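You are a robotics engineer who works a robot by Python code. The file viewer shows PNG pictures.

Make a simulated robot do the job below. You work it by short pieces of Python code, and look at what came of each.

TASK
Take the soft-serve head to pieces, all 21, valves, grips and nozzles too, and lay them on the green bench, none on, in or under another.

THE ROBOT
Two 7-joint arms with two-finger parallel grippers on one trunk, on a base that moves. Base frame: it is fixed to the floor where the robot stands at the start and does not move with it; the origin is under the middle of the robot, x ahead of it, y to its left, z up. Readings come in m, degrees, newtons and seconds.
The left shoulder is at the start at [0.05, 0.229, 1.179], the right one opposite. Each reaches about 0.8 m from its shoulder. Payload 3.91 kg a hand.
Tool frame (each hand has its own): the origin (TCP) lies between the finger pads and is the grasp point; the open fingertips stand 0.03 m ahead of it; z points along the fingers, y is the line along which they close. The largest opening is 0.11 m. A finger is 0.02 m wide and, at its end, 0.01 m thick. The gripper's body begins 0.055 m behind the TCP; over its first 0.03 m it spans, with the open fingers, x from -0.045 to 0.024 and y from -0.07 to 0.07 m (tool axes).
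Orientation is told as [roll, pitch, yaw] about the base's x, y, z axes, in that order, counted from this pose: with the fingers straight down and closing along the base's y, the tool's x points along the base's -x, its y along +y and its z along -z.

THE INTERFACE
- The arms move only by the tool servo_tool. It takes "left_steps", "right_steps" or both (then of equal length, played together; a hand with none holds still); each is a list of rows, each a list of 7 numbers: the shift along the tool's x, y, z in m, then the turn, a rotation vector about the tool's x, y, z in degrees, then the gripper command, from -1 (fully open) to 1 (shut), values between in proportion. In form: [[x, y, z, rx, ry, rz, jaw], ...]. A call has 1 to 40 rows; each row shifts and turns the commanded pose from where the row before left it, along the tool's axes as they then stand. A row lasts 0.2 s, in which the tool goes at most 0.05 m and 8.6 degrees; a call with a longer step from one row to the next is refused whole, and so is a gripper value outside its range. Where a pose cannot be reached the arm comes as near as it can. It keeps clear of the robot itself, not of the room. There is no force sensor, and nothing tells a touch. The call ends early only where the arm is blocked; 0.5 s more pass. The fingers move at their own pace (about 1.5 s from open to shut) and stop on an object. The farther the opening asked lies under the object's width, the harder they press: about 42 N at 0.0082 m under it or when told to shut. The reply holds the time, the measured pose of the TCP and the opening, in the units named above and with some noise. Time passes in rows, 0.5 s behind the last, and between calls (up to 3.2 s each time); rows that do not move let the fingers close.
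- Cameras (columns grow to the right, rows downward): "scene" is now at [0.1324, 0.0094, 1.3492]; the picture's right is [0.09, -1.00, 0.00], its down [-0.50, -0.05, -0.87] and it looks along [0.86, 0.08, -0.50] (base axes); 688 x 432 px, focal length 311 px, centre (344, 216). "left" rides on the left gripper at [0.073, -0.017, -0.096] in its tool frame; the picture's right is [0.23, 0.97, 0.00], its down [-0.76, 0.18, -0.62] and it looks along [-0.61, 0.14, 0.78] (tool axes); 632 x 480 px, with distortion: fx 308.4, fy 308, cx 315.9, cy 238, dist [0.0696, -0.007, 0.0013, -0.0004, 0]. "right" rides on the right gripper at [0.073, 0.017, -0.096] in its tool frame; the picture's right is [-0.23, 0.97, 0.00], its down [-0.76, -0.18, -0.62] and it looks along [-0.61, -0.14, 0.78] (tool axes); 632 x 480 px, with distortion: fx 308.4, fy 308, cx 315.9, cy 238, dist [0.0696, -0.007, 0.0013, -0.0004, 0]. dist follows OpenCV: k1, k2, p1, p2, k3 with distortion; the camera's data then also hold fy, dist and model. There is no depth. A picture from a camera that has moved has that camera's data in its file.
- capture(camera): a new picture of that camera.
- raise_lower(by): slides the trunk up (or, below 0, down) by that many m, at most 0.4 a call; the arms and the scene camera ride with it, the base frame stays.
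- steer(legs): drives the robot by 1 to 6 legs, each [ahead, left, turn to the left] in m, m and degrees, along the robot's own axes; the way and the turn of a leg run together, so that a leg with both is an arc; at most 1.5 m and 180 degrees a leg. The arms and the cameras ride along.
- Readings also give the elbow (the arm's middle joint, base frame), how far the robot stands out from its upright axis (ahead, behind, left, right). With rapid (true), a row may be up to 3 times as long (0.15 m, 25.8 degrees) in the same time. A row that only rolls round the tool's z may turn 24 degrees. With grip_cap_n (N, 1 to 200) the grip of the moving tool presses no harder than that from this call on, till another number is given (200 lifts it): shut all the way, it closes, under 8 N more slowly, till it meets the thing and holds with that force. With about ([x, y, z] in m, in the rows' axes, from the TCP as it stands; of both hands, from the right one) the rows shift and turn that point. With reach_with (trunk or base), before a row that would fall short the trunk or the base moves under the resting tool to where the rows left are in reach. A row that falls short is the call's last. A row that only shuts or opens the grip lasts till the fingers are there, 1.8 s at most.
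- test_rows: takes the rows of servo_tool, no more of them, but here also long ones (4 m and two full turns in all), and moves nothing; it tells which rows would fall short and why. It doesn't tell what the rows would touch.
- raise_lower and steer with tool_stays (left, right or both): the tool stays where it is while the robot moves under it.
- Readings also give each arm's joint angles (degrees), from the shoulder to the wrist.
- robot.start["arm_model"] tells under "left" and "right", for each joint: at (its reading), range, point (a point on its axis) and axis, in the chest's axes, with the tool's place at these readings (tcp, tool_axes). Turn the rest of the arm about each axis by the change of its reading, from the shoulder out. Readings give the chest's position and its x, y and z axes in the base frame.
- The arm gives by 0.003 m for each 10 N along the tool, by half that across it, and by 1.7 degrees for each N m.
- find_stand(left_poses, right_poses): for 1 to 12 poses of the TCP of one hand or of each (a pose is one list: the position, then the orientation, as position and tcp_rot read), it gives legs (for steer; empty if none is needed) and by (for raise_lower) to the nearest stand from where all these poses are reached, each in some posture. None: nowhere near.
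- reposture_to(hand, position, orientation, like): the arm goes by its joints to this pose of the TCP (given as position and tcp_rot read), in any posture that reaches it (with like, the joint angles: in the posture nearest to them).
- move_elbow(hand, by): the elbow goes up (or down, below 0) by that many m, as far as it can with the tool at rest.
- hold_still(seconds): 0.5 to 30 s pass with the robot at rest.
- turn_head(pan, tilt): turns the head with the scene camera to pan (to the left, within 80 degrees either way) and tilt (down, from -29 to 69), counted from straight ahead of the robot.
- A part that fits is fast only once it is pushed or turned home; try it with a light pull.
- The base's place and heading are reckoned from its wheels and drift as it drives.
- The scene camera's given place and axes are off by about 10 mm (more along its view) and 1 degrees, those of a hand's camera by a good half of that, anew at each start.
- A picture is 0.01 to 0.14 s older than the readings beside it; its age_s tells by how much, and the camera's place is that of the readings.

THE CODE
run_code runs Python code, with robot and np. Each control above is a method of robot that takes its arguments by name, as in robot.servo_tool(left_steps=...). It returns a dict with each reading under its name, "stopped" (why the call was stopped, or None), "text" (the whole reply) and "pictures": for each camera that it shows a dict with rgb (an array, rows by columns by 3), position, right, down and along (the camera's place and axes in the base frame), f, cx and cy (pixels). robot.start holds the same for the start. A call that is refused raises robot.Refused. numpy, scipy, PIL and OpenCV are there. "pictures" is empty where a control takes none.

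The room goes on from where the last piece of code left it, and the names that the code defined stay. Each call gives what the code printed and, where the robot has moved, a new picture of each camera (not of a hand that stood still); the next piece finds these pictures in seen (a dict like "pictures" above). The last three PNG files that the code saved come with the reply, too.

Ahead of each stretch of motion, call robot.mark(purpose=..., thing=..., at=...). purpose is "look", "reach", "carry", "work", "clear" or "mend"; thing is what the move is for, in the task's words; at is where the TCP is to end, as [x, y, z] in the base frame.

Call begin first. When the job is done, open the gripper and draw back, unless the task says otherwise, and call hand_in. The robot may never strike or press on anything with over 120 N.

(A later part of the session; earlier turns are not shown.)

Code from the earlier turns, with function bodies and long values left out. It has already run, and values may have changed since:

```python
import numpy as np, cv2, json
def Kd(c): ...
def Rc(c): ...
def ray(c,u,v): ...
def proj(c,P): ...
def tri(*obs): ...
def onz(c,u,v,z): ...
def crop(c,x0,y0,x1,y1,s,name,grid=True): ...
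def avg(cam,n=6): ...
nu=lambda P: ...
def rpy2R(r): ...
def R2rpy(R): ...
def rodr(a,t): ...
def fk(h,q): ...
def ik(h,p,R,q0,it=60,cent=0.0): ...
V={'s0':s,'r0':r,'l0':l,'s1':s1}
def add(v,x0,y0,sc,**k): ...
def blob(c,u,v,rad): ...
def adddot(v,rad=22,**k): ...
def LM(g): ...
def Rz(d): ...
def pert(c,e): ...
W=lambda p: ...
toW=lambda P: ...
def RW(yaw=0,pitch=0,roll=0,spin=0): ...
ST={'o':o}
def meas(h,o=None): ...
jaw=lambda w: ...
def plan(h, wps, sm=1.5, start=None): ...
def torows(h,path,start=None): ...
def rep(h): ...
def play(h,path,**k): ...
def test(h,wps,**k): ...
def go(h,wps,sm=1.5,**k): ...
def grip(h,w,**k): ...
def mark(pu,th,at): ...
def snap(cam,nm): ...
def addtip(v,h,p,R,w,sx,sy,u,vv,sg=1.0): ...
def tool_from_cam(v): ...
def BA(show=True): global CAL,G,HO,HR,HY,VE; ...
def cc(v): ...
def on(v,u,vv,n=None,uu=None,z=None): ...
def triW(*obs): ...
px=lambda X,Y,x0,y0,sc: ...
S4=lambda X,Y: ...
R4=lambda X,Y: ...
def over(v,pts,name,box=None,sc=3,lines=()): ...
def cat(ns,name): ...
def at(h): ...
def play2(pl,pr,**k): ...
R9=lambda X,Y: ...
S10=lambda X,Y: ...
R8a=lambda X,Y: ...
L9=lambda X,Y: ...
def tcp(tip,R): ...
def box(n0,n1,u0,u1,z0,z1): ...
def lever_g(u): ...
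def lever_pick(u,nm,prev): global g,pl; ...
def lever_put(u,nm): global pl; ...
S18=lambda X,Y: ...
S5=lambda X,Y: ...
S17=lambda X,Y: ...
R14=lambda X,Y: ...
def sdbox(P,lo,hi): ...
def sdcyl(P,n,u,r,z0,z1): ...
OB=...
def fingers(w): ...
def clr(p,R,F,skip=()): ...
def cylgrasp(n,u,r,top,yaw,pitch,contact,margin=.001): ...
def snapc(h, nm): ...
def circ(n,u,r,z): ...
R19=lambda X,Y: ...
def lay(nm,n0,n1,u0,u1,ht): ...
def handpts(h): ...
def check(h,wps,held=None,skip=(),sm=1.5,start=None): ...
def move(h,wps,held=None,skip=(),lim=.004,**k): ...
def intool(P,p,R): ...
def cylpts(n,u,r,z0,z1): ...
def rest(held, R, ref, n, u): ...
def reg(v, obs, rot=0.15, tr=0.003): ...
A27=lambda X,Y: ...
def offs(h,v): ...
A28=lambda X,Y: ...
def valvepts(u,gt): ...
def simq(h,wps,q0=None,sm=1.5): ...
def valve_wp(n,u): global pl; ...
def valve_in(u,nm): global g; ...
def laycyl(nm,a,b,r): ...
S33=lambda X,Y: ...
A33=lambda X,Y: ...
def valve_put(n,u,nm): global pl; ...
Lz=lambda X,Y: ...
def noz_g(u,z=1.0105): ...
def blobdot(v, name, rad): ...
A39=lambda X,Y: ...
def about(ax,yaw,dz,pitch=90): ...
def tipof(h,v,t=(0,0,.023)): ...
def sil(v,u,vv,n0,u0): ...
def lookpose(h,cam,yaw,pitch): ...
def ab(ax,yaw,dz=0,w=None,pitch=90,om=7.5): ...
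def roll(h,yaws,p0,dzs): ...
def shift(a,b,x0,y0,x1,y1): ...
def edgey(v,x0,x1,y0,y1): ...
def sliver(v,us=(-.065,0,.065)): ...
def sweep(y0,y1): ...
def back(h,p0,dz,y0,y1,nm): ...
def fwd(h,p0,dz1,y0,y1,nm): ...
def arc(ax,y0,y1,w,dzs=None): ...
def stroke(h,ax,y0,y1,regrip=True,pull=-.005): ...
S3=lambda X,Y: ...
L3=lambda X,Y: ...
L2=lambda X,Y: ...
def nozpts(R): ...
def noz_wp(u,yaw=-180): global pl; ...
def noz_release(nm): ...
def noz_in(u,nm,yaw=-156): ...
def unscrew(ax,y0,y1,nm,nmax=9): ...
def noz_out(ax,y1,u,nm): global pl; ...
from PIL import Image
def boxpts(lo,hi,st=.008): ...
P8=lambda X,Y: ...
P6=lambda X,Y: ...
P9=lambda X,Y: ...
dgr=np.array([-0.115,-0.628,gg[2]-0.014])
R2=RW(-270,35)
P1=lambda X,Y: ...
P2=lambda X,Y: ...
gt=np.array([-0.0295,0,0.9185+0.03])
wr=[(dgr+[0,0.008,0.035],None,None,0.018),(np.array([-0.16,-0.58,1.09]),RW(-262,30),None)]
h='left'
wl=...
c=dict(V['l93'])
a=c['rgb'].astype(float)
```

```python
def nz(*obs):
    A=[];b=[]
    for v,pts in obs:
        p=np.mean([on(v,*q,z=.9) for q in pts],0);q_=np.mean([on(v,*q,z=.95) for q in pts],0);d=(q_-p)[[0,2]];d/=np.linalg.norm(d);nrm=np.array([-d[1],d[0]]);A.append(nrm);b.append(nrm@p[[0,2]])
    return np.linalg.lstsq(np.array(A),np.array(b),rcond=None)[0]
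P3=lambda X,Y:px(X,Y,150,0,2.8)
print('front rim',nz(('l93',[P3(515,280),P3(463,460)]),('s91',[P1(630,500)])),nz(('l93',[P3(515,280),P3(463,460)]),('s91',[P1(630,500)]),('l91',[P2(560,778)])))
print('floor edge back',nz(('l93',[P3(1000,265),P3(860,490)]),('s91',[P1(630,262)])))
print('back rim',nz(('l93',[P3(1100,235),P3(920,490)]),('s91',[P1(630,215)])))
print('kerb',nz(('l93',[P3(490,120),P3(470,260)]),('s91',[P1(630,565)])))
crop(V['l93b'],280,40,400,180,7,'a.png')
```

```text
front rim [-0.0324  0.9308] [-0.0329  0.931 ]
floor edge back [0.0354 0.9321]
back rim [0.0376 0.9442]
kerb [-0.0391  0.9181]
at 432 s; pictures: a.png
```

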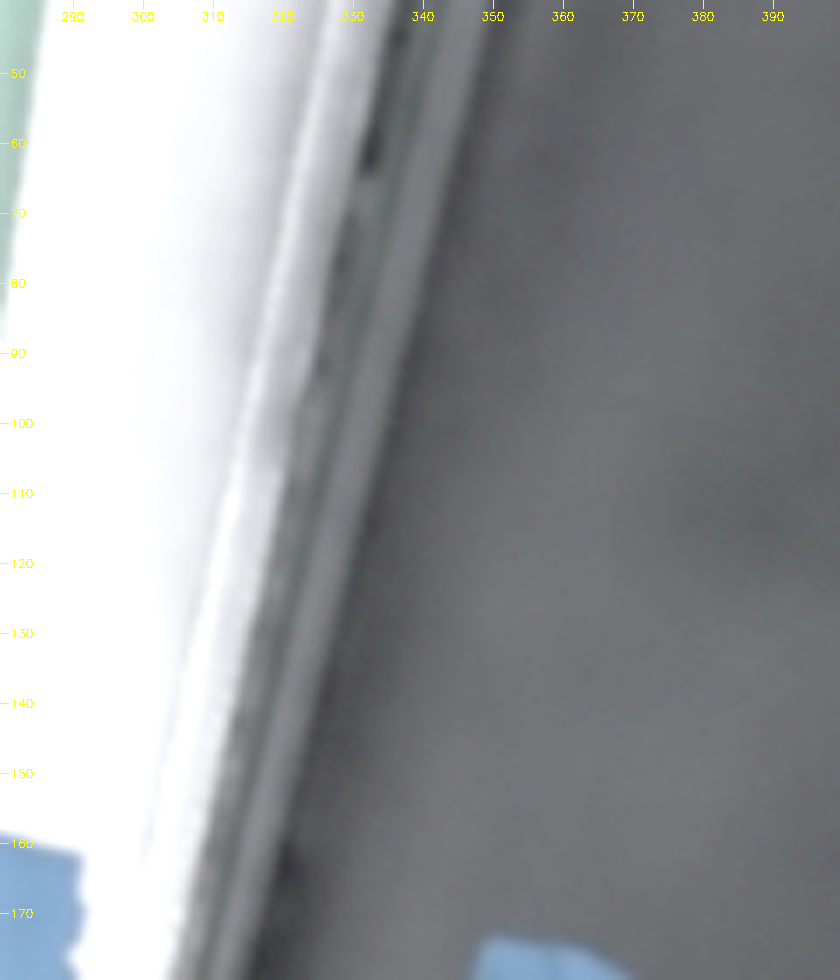

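```python
gt=np.array([-0.0311,0,0.9182+0.03])
go(h,[(gt,None,0.018,0.01)])
grip(h,0)
snapc('left','l94')
dt_=np.array([-0.153,0.025,gt[2]-0.008])
mark('carry','drip tray',dt_)
go(h,[(gt+[0,0,0.014],None,None,0.005),(gt+[-0.008,0,0.03],None,None,0.012)])
snapc('left','l95');snap('scene','s95')
a=np.hstack([V['l94']['rgb'][:330,200:],V['l95']['rgb'][:330,200:]]).astype(float);Image.fromarray((255*np.clip(a/150,0,1)**.6).astype(np.uint8)).resize((1296,495)).save('a.png')
crop(cc('s95'),230,140,430,260,6,'b.png')
```

```text
left t 433.4 at [-0.0308  0.002   0.9508] err mm [0.3 2.  2.6] rot [ 0.   0.3 -0. ] w 0.0182 q [94.0, 9.9, -115.0, 76.7, -79.6, 67.6, 153.6] chest z 1.2394 
left t 434.2 at [-0.0308  0.002   0.9509] err mm [0.3 2.  2.7] rot [ 0.   0.3 -0. ] w 0.0022 q [94.0, 9.9, -115.0, 76.7, -79.6, 67.7, 153.6] chest z 1.2394 
left t 435.7 at [-0.0407  0.002   0.9815] err mm [-1.6  2.   3.3] rot [ 0.   0.3 -0. ] w 0.0022 q [97.5, 11.6, -113.5, 80.7, -78.3, 69.9, 155.4] chest z 1.2394
at 436 s; pictures: scene, left, a.png, b.png
```

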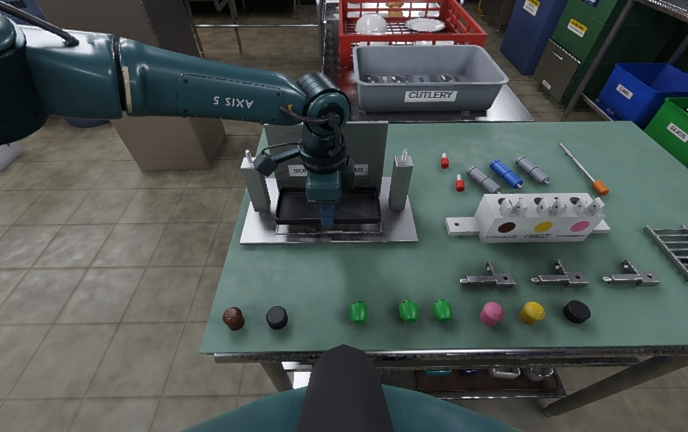

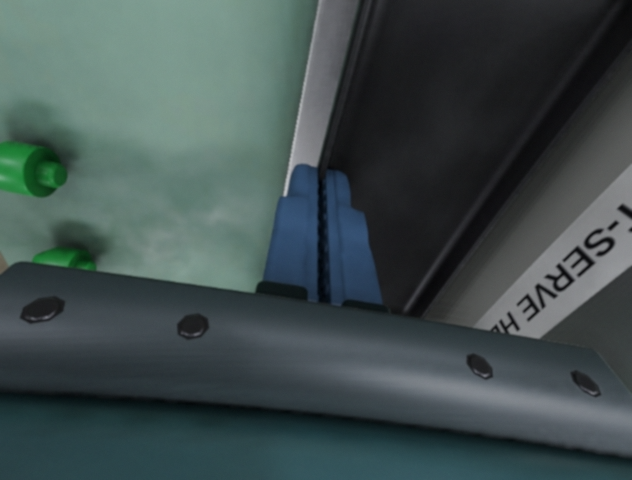

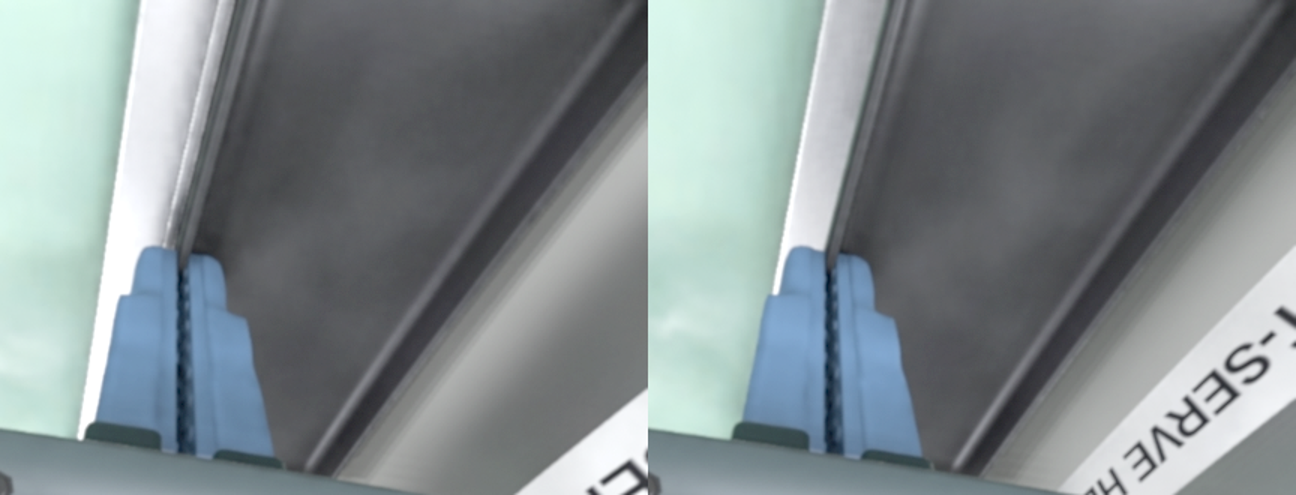

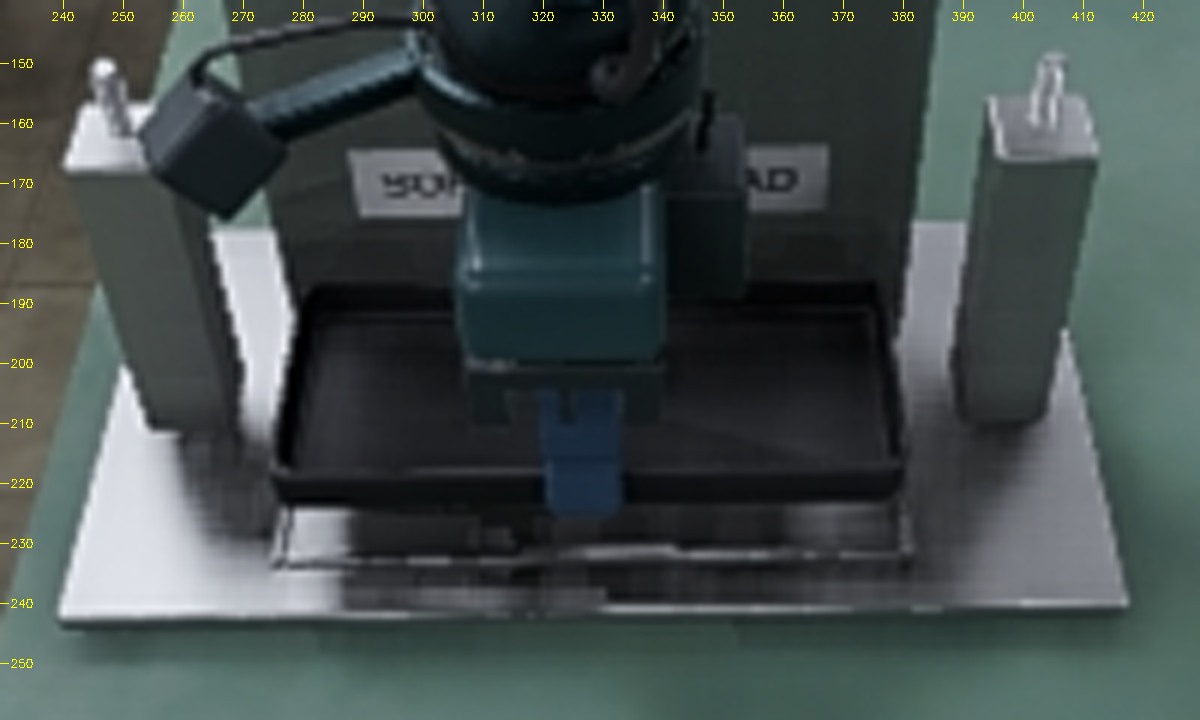

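```python
TR=intool(boxpts([-.033,-.095,.908],[.052,.095,.928]),gt,RW(270,0))
del OB['tray']
wp=[(np.array([-0.09,0.01,gt[2]+0.036]),None,None,0.025),(dt_+[0.004,0,0.028],None,None,0.02),(dt_+[0,0,0.012],None,None,0.01),(dt_,None,None,0.005)]
print(simq(h,wp)[::3])
move(h,wp,held=TR)
snapc('left','l96');snap('scene','s96')
crop(cc('s96'),210,130,450,340,5,'a.png')
```

```text
[[  98.       12.     -114.       84.      -79.       69.      158.        0.0006]
 [ 101.       17.     -116.      101.      -83.       66.      169.        0.0016]
 [ 118.        5.     -139.      110.      -69.       41.      172.        0.0044]
 [ 118.        1.     -143.      109.      -68.       36.      172.        0.0812]]
clearance {'hand': (0.0365, 'wall', 0), 'fing': (0.0288, '_nutL', 10), 'held': (0.0169, 'plate', 8)} of 11
11 rows: every row is in reach
left t 438.3 at [-0.1532  0.028   0.943 ] err mm [-0.2  3.   2.8] rot [ 0.  0. -0.] w 0.0022 q [116.5, 3.9, -140.9, 108.9, -70.7, 38.4, 172.7] chest z 1.2396
at 438 s; pictures: scene, left, a.png
```

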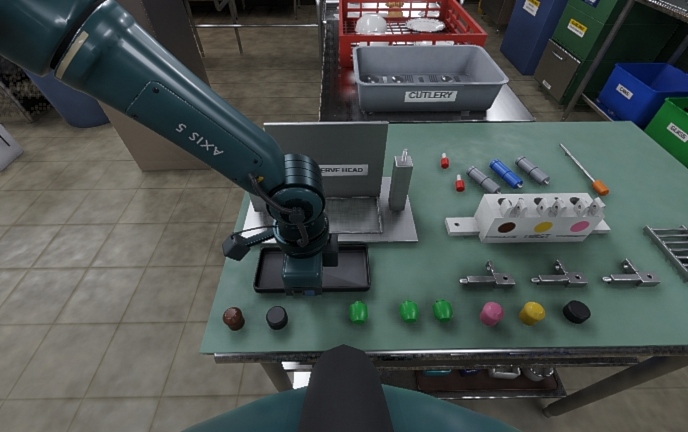

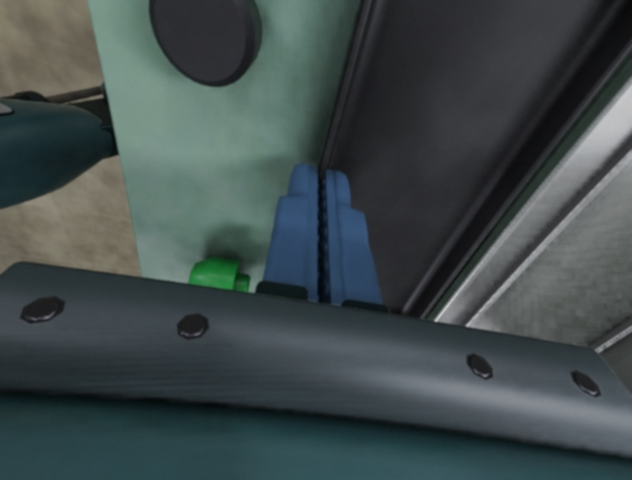

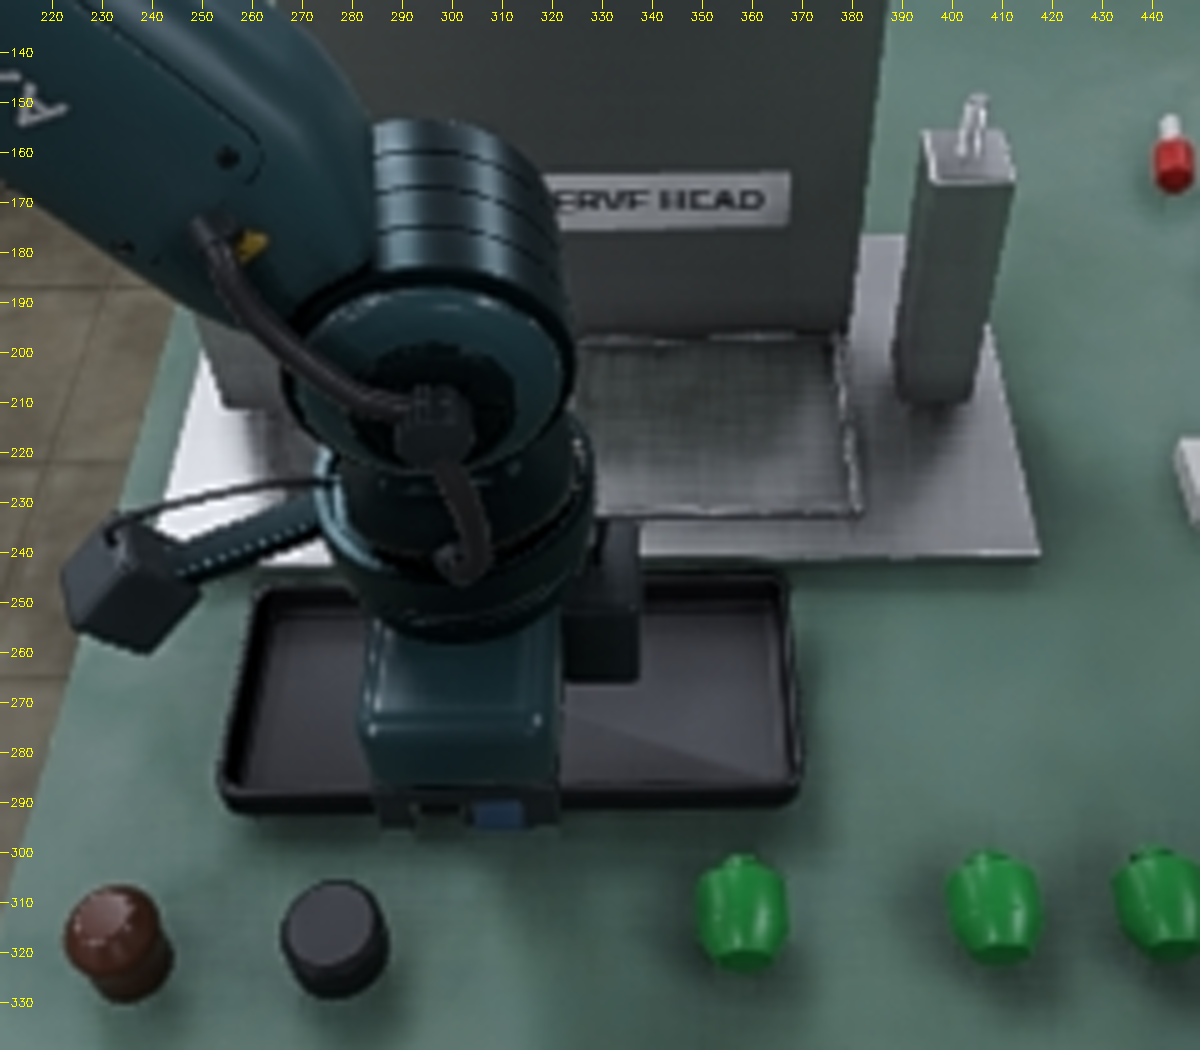

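```python
for k,v in V.items():print(k,toW(v['position']).round(2),end=' | ')
```

```text
s0 [-0.66 -0.13  1.35] | r0 [-0.51 -0.23  1.52] | l0 [-0.5   0.02  1.47] | s1 [-0.67 -0.15  1.32] | s2 [-0.41 -0.02  1.32] | r2 [-0.27 -0.13  1.52] | l2 [-0.21  0.11  1.47] | s3 [-0.41 -0.02  1.38] | r3 [-0.27 -0.13  1.58] | l3 [-0.21  0.11  1.53] | r4 [-0.07 -0.05  1.36] | s4 [-0.41 -0.02  1.38] | rT [-0.72 -0.14 -0.09] | lT [-0.71 -0.17 -0.1 ] | r5 [-0.06 -0.05  1.31] | s5 [-0.41 -0.02  1.38] | r6 [-0.27 -0.23  1.06] | s6 [-0.41 -0.02  1.38] | r7 [-0.27 -0.23  1.03] | r8 [-0.06  0.02  1.32] | s8 [-0.41 -0.02  1.38] | r9 [ 0.03 -0.22  1.29] | l9 [-0.06  0.05  1.35] | s9 [-0.41 -0.02  1.38] | l10 [-0.06  0.05  1.32] | s10 [-0.41 -0.02  1.38] | r11 [ 0.03 -0.14  1.25] | s11 [-0.41 -0.02  1.38] | l11 [-0.25  0.27  1.06] | r12 [ 0.03 -0.31  1.25] | s12 [-0.41 -0.02  1.38] | r13 [ 0.05 -0.6   1.05] | s13 [-0.41 -0.02  1.38] | r14 [ 0.02 -0.17  1.28] | s14 [-0.41 -0.02  1.38] | r15 [ 0.03 -0.14  1.31] | s15 [-0.41 -0.02  1.38] | r16 [-0.12 -0.36  0.98] | s16 [-0.41 -0.02  1.38] | r17 [ 0.03 -0.07  1.32] | s17 [-0.41 -0.02  1.38] | r18 [ 0.03 -0.01  1.31] | s18 [-0.41 -0.02  1.38] | r19 [ 0.04 -0.07  1.28] | s19 [-0.41 -0.02  1.38] | r20 [ 0.05 -0.06  1.26] | s20 [-0.41 -0.02  1.38] | r21 [ 0.05 -0.06  1.33] | s21 [-0.41 -0.02  1.38] | r22 [ 0.03 -0.22  0.94] | s22 [-0.41 -0.02  1.38] | r23 [ 0.03 -0.22  0.94] | r24 [ 0.05 -0.01  1.28] | s24 [-0.41 -0.02  1.38] | r25 [0.05 0.01 1.32] | s25 [-0.41 -0.02  1.38] | s26 [-0.41 -0.02  1.38] | r27 [-0.09 -0.05  1.22] | s27 [-0.41 -0.02  1.38] | r28 [-0.08 -0.05  1.19] | r29 [-0.08 -0.05  1.2 ] | r30 [-0.08 -0.05  1.28] | s30 [-0.41 -0.02  1.38] | r31 [ 0.04 -0.51  1.03] | s31 [-0.41 -0.02  1.38] | r32 [ 0.04 -0.51  1.03] | r33 [-0.08  0.02  1.21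] | s33 [-0.41 -0.02  1.38] | r34 [-0.08  0.02  1.29] | s34 [-0.41 -0.02  1.38] | r35 [ 0.04 -0.44  1.03] | r36 [-0.09  0.08  1.21] | s36 [-0.41 -0.02  1.38] | r37 [-0.08  0.08  1.29] | s37 [-0.41 -0.02  1.38] | r38 [ 0.02 -0.4   1.03] | r39 [-0.12 -0.14  1.08] | s39 [-0.41 -0.02  1.38] | r40 [-0.07 -0.12  1.08] | l40 [-0.25  0.28  1.06] | s40 [-0.41 -0.02  1.38] | r41 [-0.07 -0.12  1.07] | l41 [-0.25  0.28  1.06] | r42 [-0.08 -0.06  1.08] | l42 [-0.25  0.27  1.06] | r43 [-0.08 -0.03  1.08] | l43 [-0.25  0.27  1.06] | l44 [-0.15  0.24  0.97] | r44 [-0.08 -0.03  1.08] | r45 [-0.08 -0.03  1.07] | r46 [-0.08 -0.03  1.07] | r47 [-0.08 -0.06  1.08] | r48 [-0.08 -0.03  1.08] | r49 [-0.06 -0.13  1.07] | l49 [-0.15  0.24  0.98] | l50 [-0.04  0.15  1.2 ] | l51 [-0.04  0.15  1.17] | l52 [0.06 0.06 1.17] | s52 [-0.41 -0.02  1.38] | r52 [-0.06 -0.13  1.08] | l53 [-0.    0.2   1.17] | s53 [-0.41 -0.02  1.38] | r53 [-0.06 -0.13  1.08] | l54 [-0.    0.2   1.18] | l55 [-0.04  0.15  1.17] | s55 [-0.41 -0.02  1.38] | l56 [0.08 0.08 1.18] | l57 [-0.02  0.19  1.18] | s57 [-0.41 -0.02  1.38] | l58 [0.08 0.08 1.18] | l59 [-0.02  0.19  1.18] | s59 [-0.41 -0.02  1.38] | l60 [-0.02  0.19  1.18] | s60 [-0.41 -0.02  1.38] | l61a [-0.04  0.15  1.18] | l61 [-0.02  0.19  1.18] | s61 [-0.41 -0.02  1.38] | l62 [-0.02  0.19  1.23] | s62 [-0.41 -0.02  1.38] | r63 [-0.08 -0.03  1.08] | r64 [-0.17 -0.08  1.06] | s64 [-0.41 -0.02  1.38] | r65 [-0.12 -0.2   1.03] | r66 [-0.11 -0.08  1.08] | s66 [-0.41 -0.02  1.38] | r67 [-0.08  0.04  1.08] | r68 [-0.13 -0.13  1.03] | r69 [-0.11 -0.02  1.08] | s69 [-0.41 -0.02  1.38] | r70 [-0.08  0.1   1.08] | r71 [-0.12 -0.07  1.03] | r72 [ 0.07 -0.07  1.2 ] | s72 [-0.41 -0.02  1.38] | s80 [-0.41 -0.02  1.38] | r80 [ 0.07 -0.07  1.2 ] | r81 [ 0.1  -0.11  1.17] | r82 [-0.13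 -0.41  1.03] | r83 [ 0.09 -0.02  1.26] | s83 [-0.41 -0.02  1.38] | r84 [ 0.09 -0.02  1.22] | r85 [ 0.09 -0.02  1.23] | s85 [-0.41 -0.02  1.38] | r86 [ 0.04 -0.39  1.13] | s86 [-0.41 -0.02  1.38] | r87 [ 0.03 -0.4   1.1 ] | r88 [-0.02 -0.02  1.11] | s88 [-0.41 -0.02  1.38] | r89 [ 0.   -0.02  1.08] | r90 [-0.01 -0.02  1.12] | s90 [-0.41 -0.02  1.38] | l90 [-0.11  0.3   1.18] | r91 [-0.13 -0.63  1.08] | s91 [-0.41 -0.02  1.38] | l91 [-0.11  0.3   1.18] | r92 [-0.13 -0.63  1.06] | l93 [-0.05  0.07  1.07] | s93 [-0.41 -0.02  1.38] | r93 [-0.18 -0.6   1.21] | l93b [-0.05  0.07  1.07] | l94 [-0.05  0.07  1.04] | l95 [-0.06  0.07  1.07] | s95 [-0.41 -0.02  1.38] | l96 [-0.17  0.1   1.04] | s96 [-0.41 -0.02  1.38] |
at 438 s; pictures: none, as the robot has not moved
```

```python
crop(cc('s3'),210,40,450,260,5,'a.png')
ims=[V[k]['rgb'] for k in('r4','l9','r11','r12')]
Image.fromarray(np.vstack([np.hstack(ims[:2]),np.hstack(ims[2:])])).save('b.png')
ims=[V[k]['rgb'] for k in('r13','l11','l50','l56')]
Image.fromarray(np.vstack([np.hstack(ims[:2]),np.hstack(ims[2:])])).save('c.png')
```

```text
at 438 s; pictures: a.png, b.png, c.png
```

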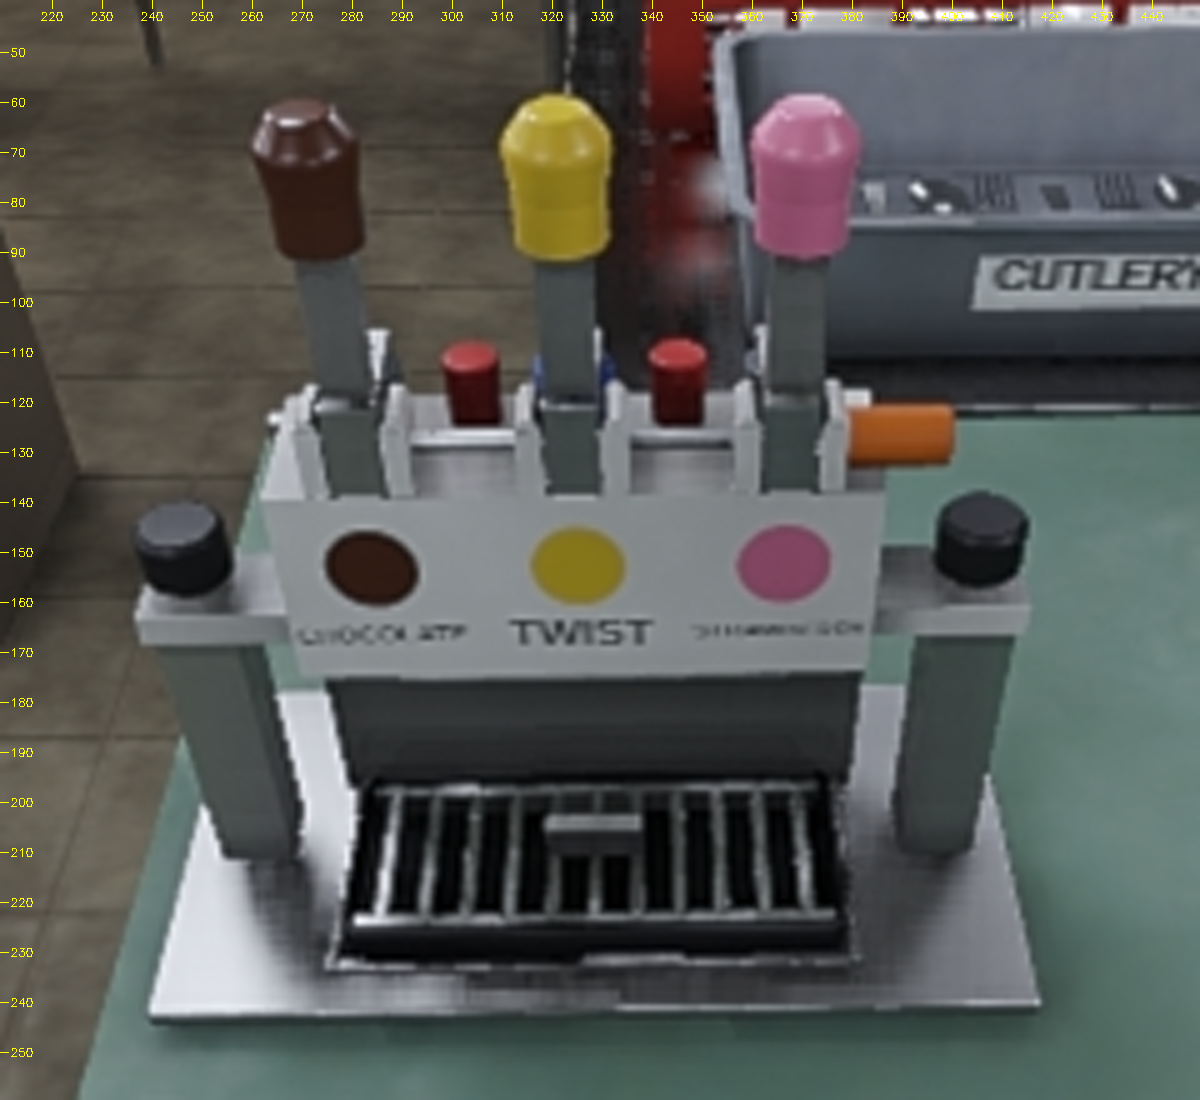

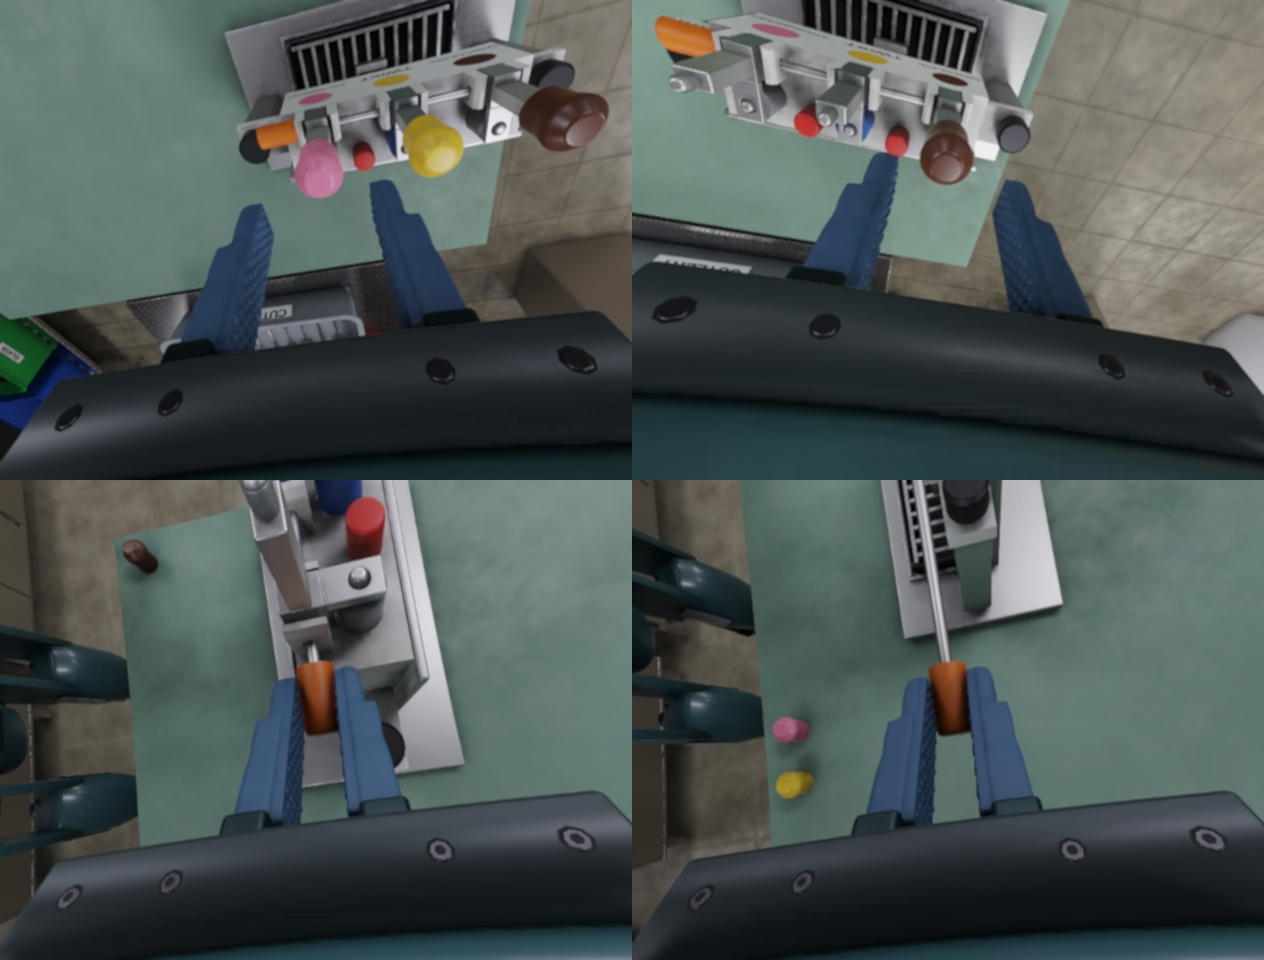

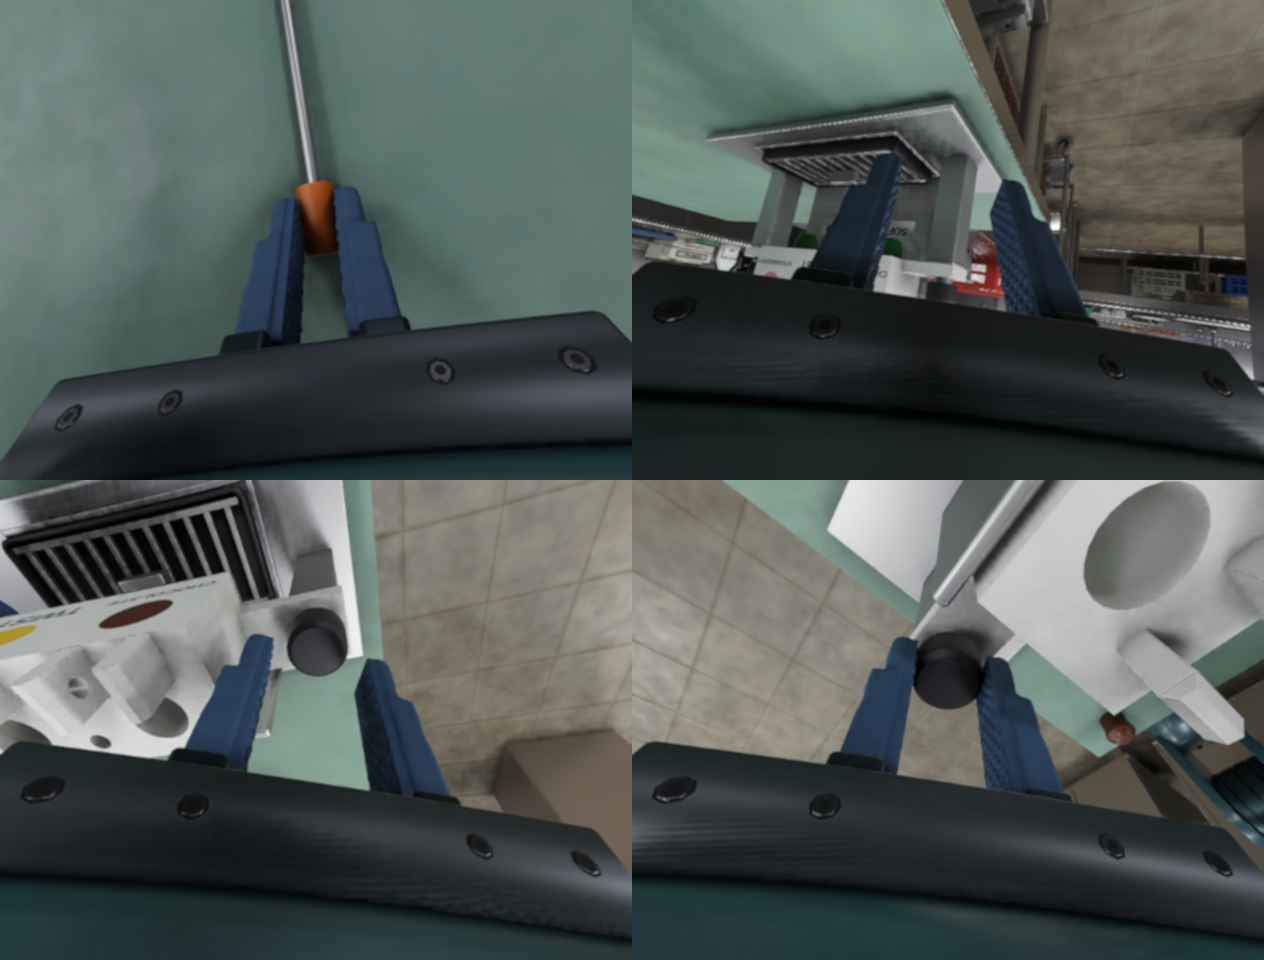

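```python
pk=np.array([-0.19,0.27,1.09])
mark('clear','drip tray',pk)
grip(h,0.018)
OB['_tray']=lambda P:sdbox(P,[-.156,-.07,.89],[-.07,.123,.921])
wp=[(dt_+[0,0,0.03],RW(268,0),None,0.015),(dt_+[-0.01,0.05,0.09],RW(255,3),0.04),(pk,RW(225,12),0.06)]
print(simq(h,wp)[::2])
move(h,wp,skip=('_tray',))
snap('scene','s97');snapc('left','l97');snapc('right','r97')
Image.fromarray(V['s97']['rgb'][100:380,180:688]).resize((508*3,280*3),Image.BICUBIC).save('a.png')
crop(cc('s97'),230,110,430,300,6,'b.png')
```

```text
left t 439.1 at [-0.1532  0.0281  0.9427] err mm [-0.2  3.1  2.5] rot [ 0.   0.1 -0. ] w 0.0182 q [116.5, 3.9, -140.9, 108.9, -70.8, 38.4, 172.8] chest z 1.2396 
[[ 118.        2.     -142.      109.      -69.       37.      172.        0.0038]
 [ 122.        6.     -139.      112.      -67.       41.      167.        0.0029]
 [ 130.       16.     -138.      120.      -66.       48.      152.        0.0143]
 [ 138.       28.     -144.      128.      -72.       52.      138.        0.0297]
 [ 145.       47.     -147.      134.      -81.       64.      121.        0.0545]
 [ 149.       63.     -147.      136.      -87.       76.      107.        0.0026]]
clearance {'hand': (0.0733, '_noz3', 0), 'fing': (0.0274, '_nutL', 1), 'held': (9,)} of 11
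11 rows: every row is in reach
left t 441.8 at [-0.1901  0.2698  1.0939] err mm [-0.1 -0.2  3.9] rot [-0.1  0.1  0.1] w 0.0596 q [129.6, 70.7, -124.2, 135.6, -90.2, 87.3, 106.4] chest z 1.2396
at 442 s; pictures: scene, left, a.png, b.png
```

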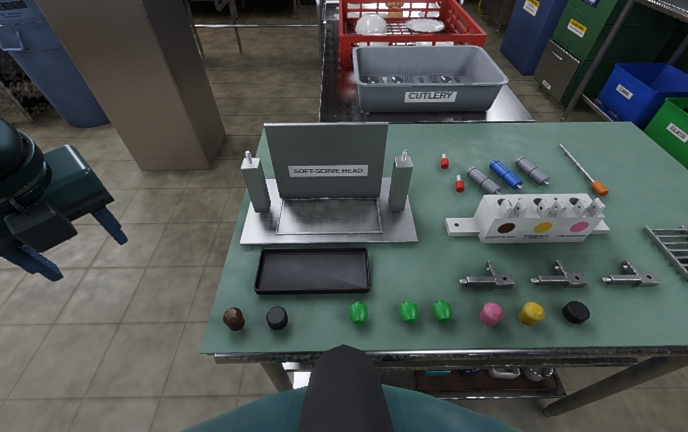

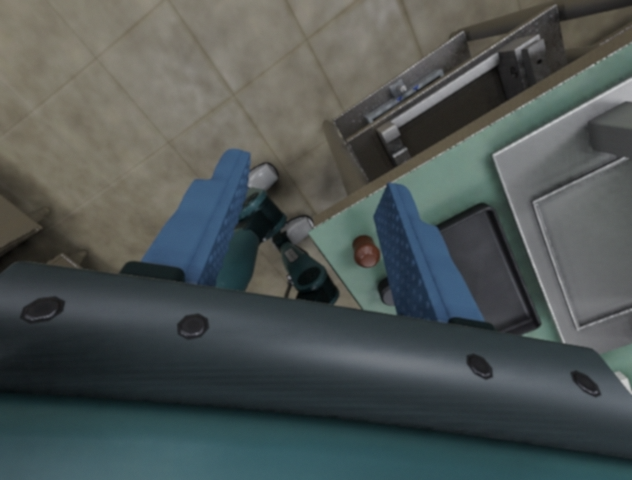

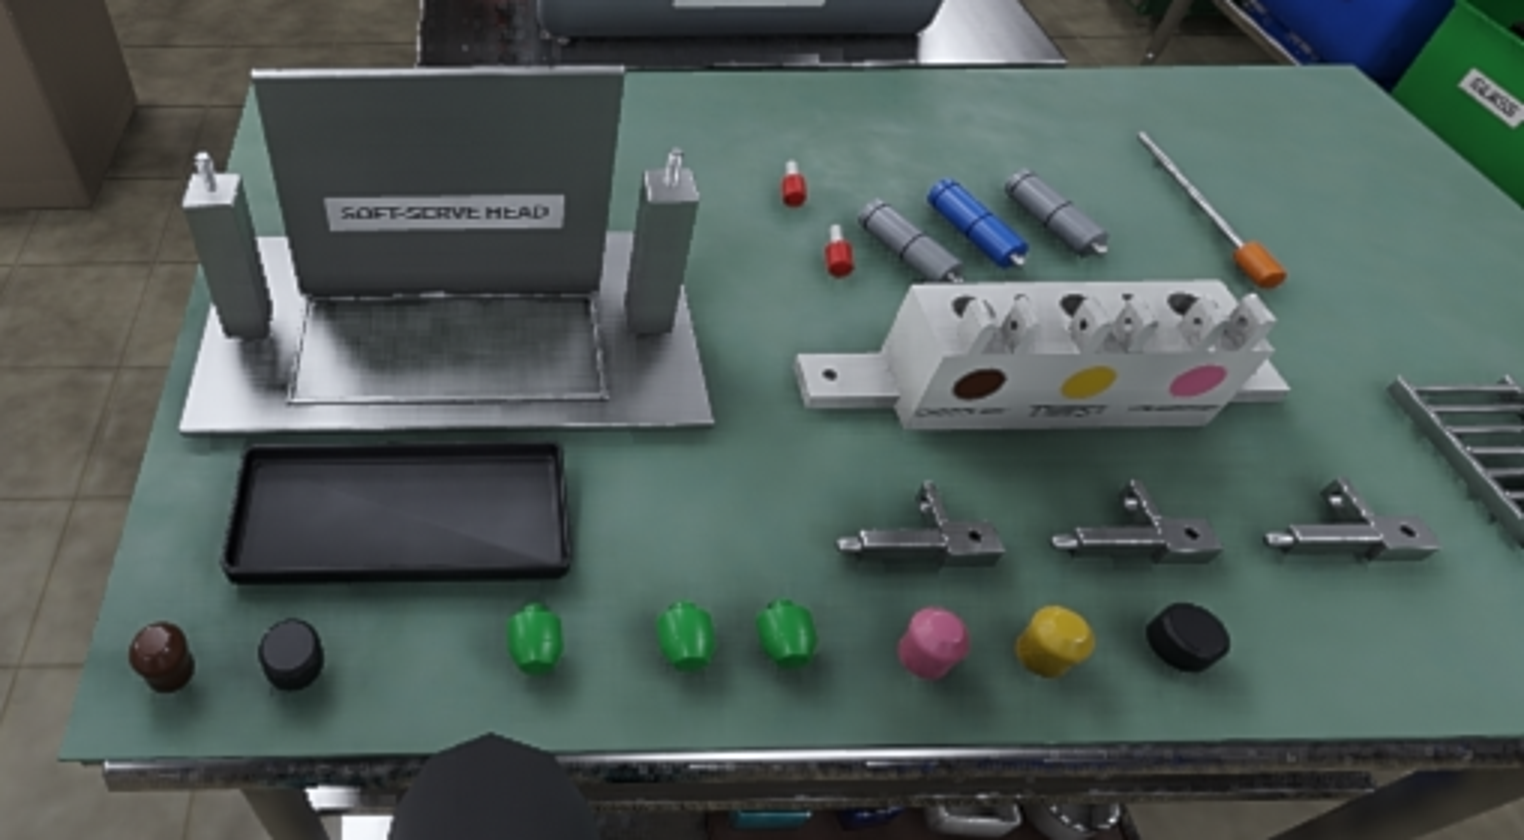

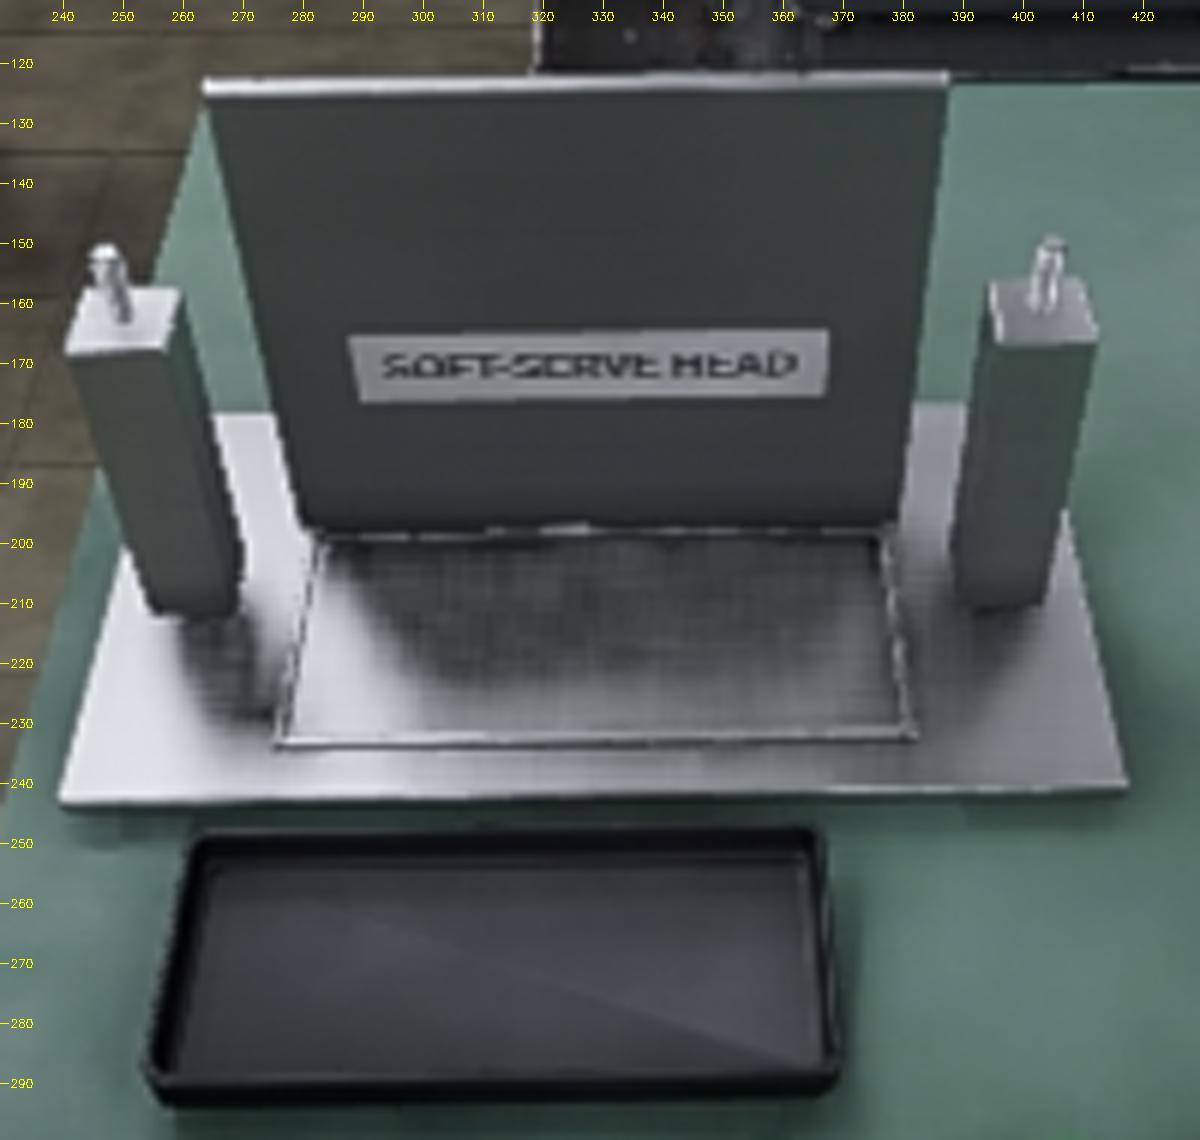

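```python
snap('scene','s98')
d=np.abs(V['s98']['rgb'].astype(int)-V['s97']['rgb']).max(2);print('changed px',(d>40).sum())
tiles=[]
for k,v in V.items():
    if k[0] not in 'rl' or k in('rT','lT','l93b'):continue
    try:i=int(k[1:])
    except: continue
    if not 30<=i<=85:continue
    p=toW(v['position'])
    for u in(-.065,0,.065):
        off=np.hypot(p[0]-.0355,p[1]-u)/(p[2]-1.0947)
        if p[2]>1.12 and off<.42:
            x,y=proj(cc(k),W(np.array([.0355,u,1.0947])))[0]
            if 45<x<587 and 45<y<300:tiles.append((u,round(off,2),k,int(x),int(y)))
tiles.sort();print(tiles)
T=[cv2.resize(V[k]['rgb'][y-45:y+45,x-45:x+45],(360,360),interpolation=cv2.INTER_CUBIC) for u,o,k,x,y in tiles[:8]]
if T:Image.fromarray(np.hstack(T)).save('a.png')
Image.fromarray(V['r97']['rgb']).save('b.png')
```

```text
changed px 0
[(-0.065, np.float64(0.38), 'r72', 193, 67), (-0.065, np.float64(0.38), 'r80', 193, 67), (-0.065, np.float64(0.42), 'r83', 434, 103), (0, np.float64(0.32), 'r83', 304, 132), (0, np.float64(0.38), 'r85', 308, 150), (0, np.float64(0.41), 'r84', 308, 161)]
at 442 s; pictures: b.png
```

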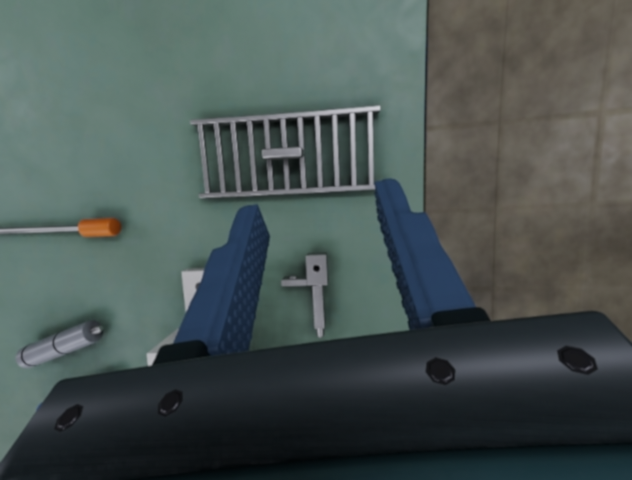

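```python
T=[cv2.resize((255*(V[k]['rgb'][y-45:y+45,x-45:x+45]/255.)**.6).astype(np.uint8),(400,400),interpolation=cv2.INTER_CUBIC) for u,o,k,x,y in tiles[:6]]
Image.fromarray(np.vstack([np.hstack(T[:3]),np.hstack(T[3:])])).save('c.png')
```

```text
at 442 s; pictures: c.png
```

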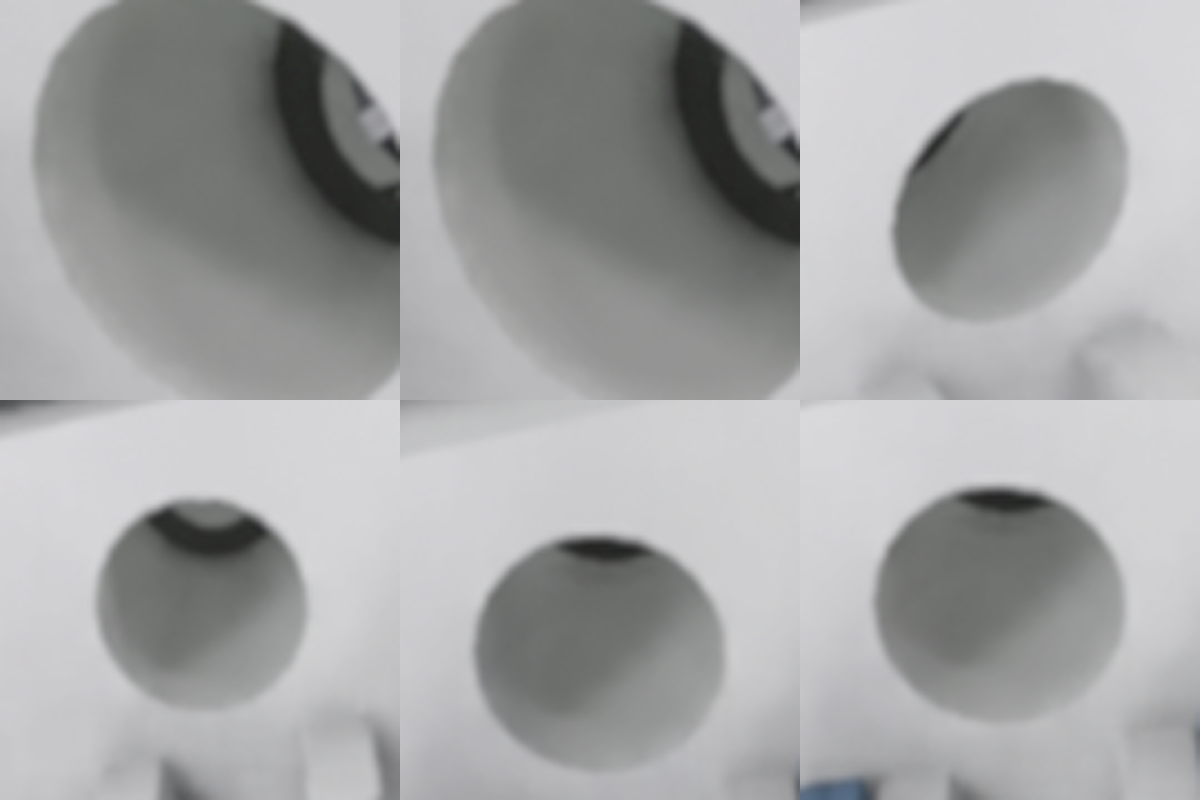

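Request:
hand_in()

```text
Handed in.
```

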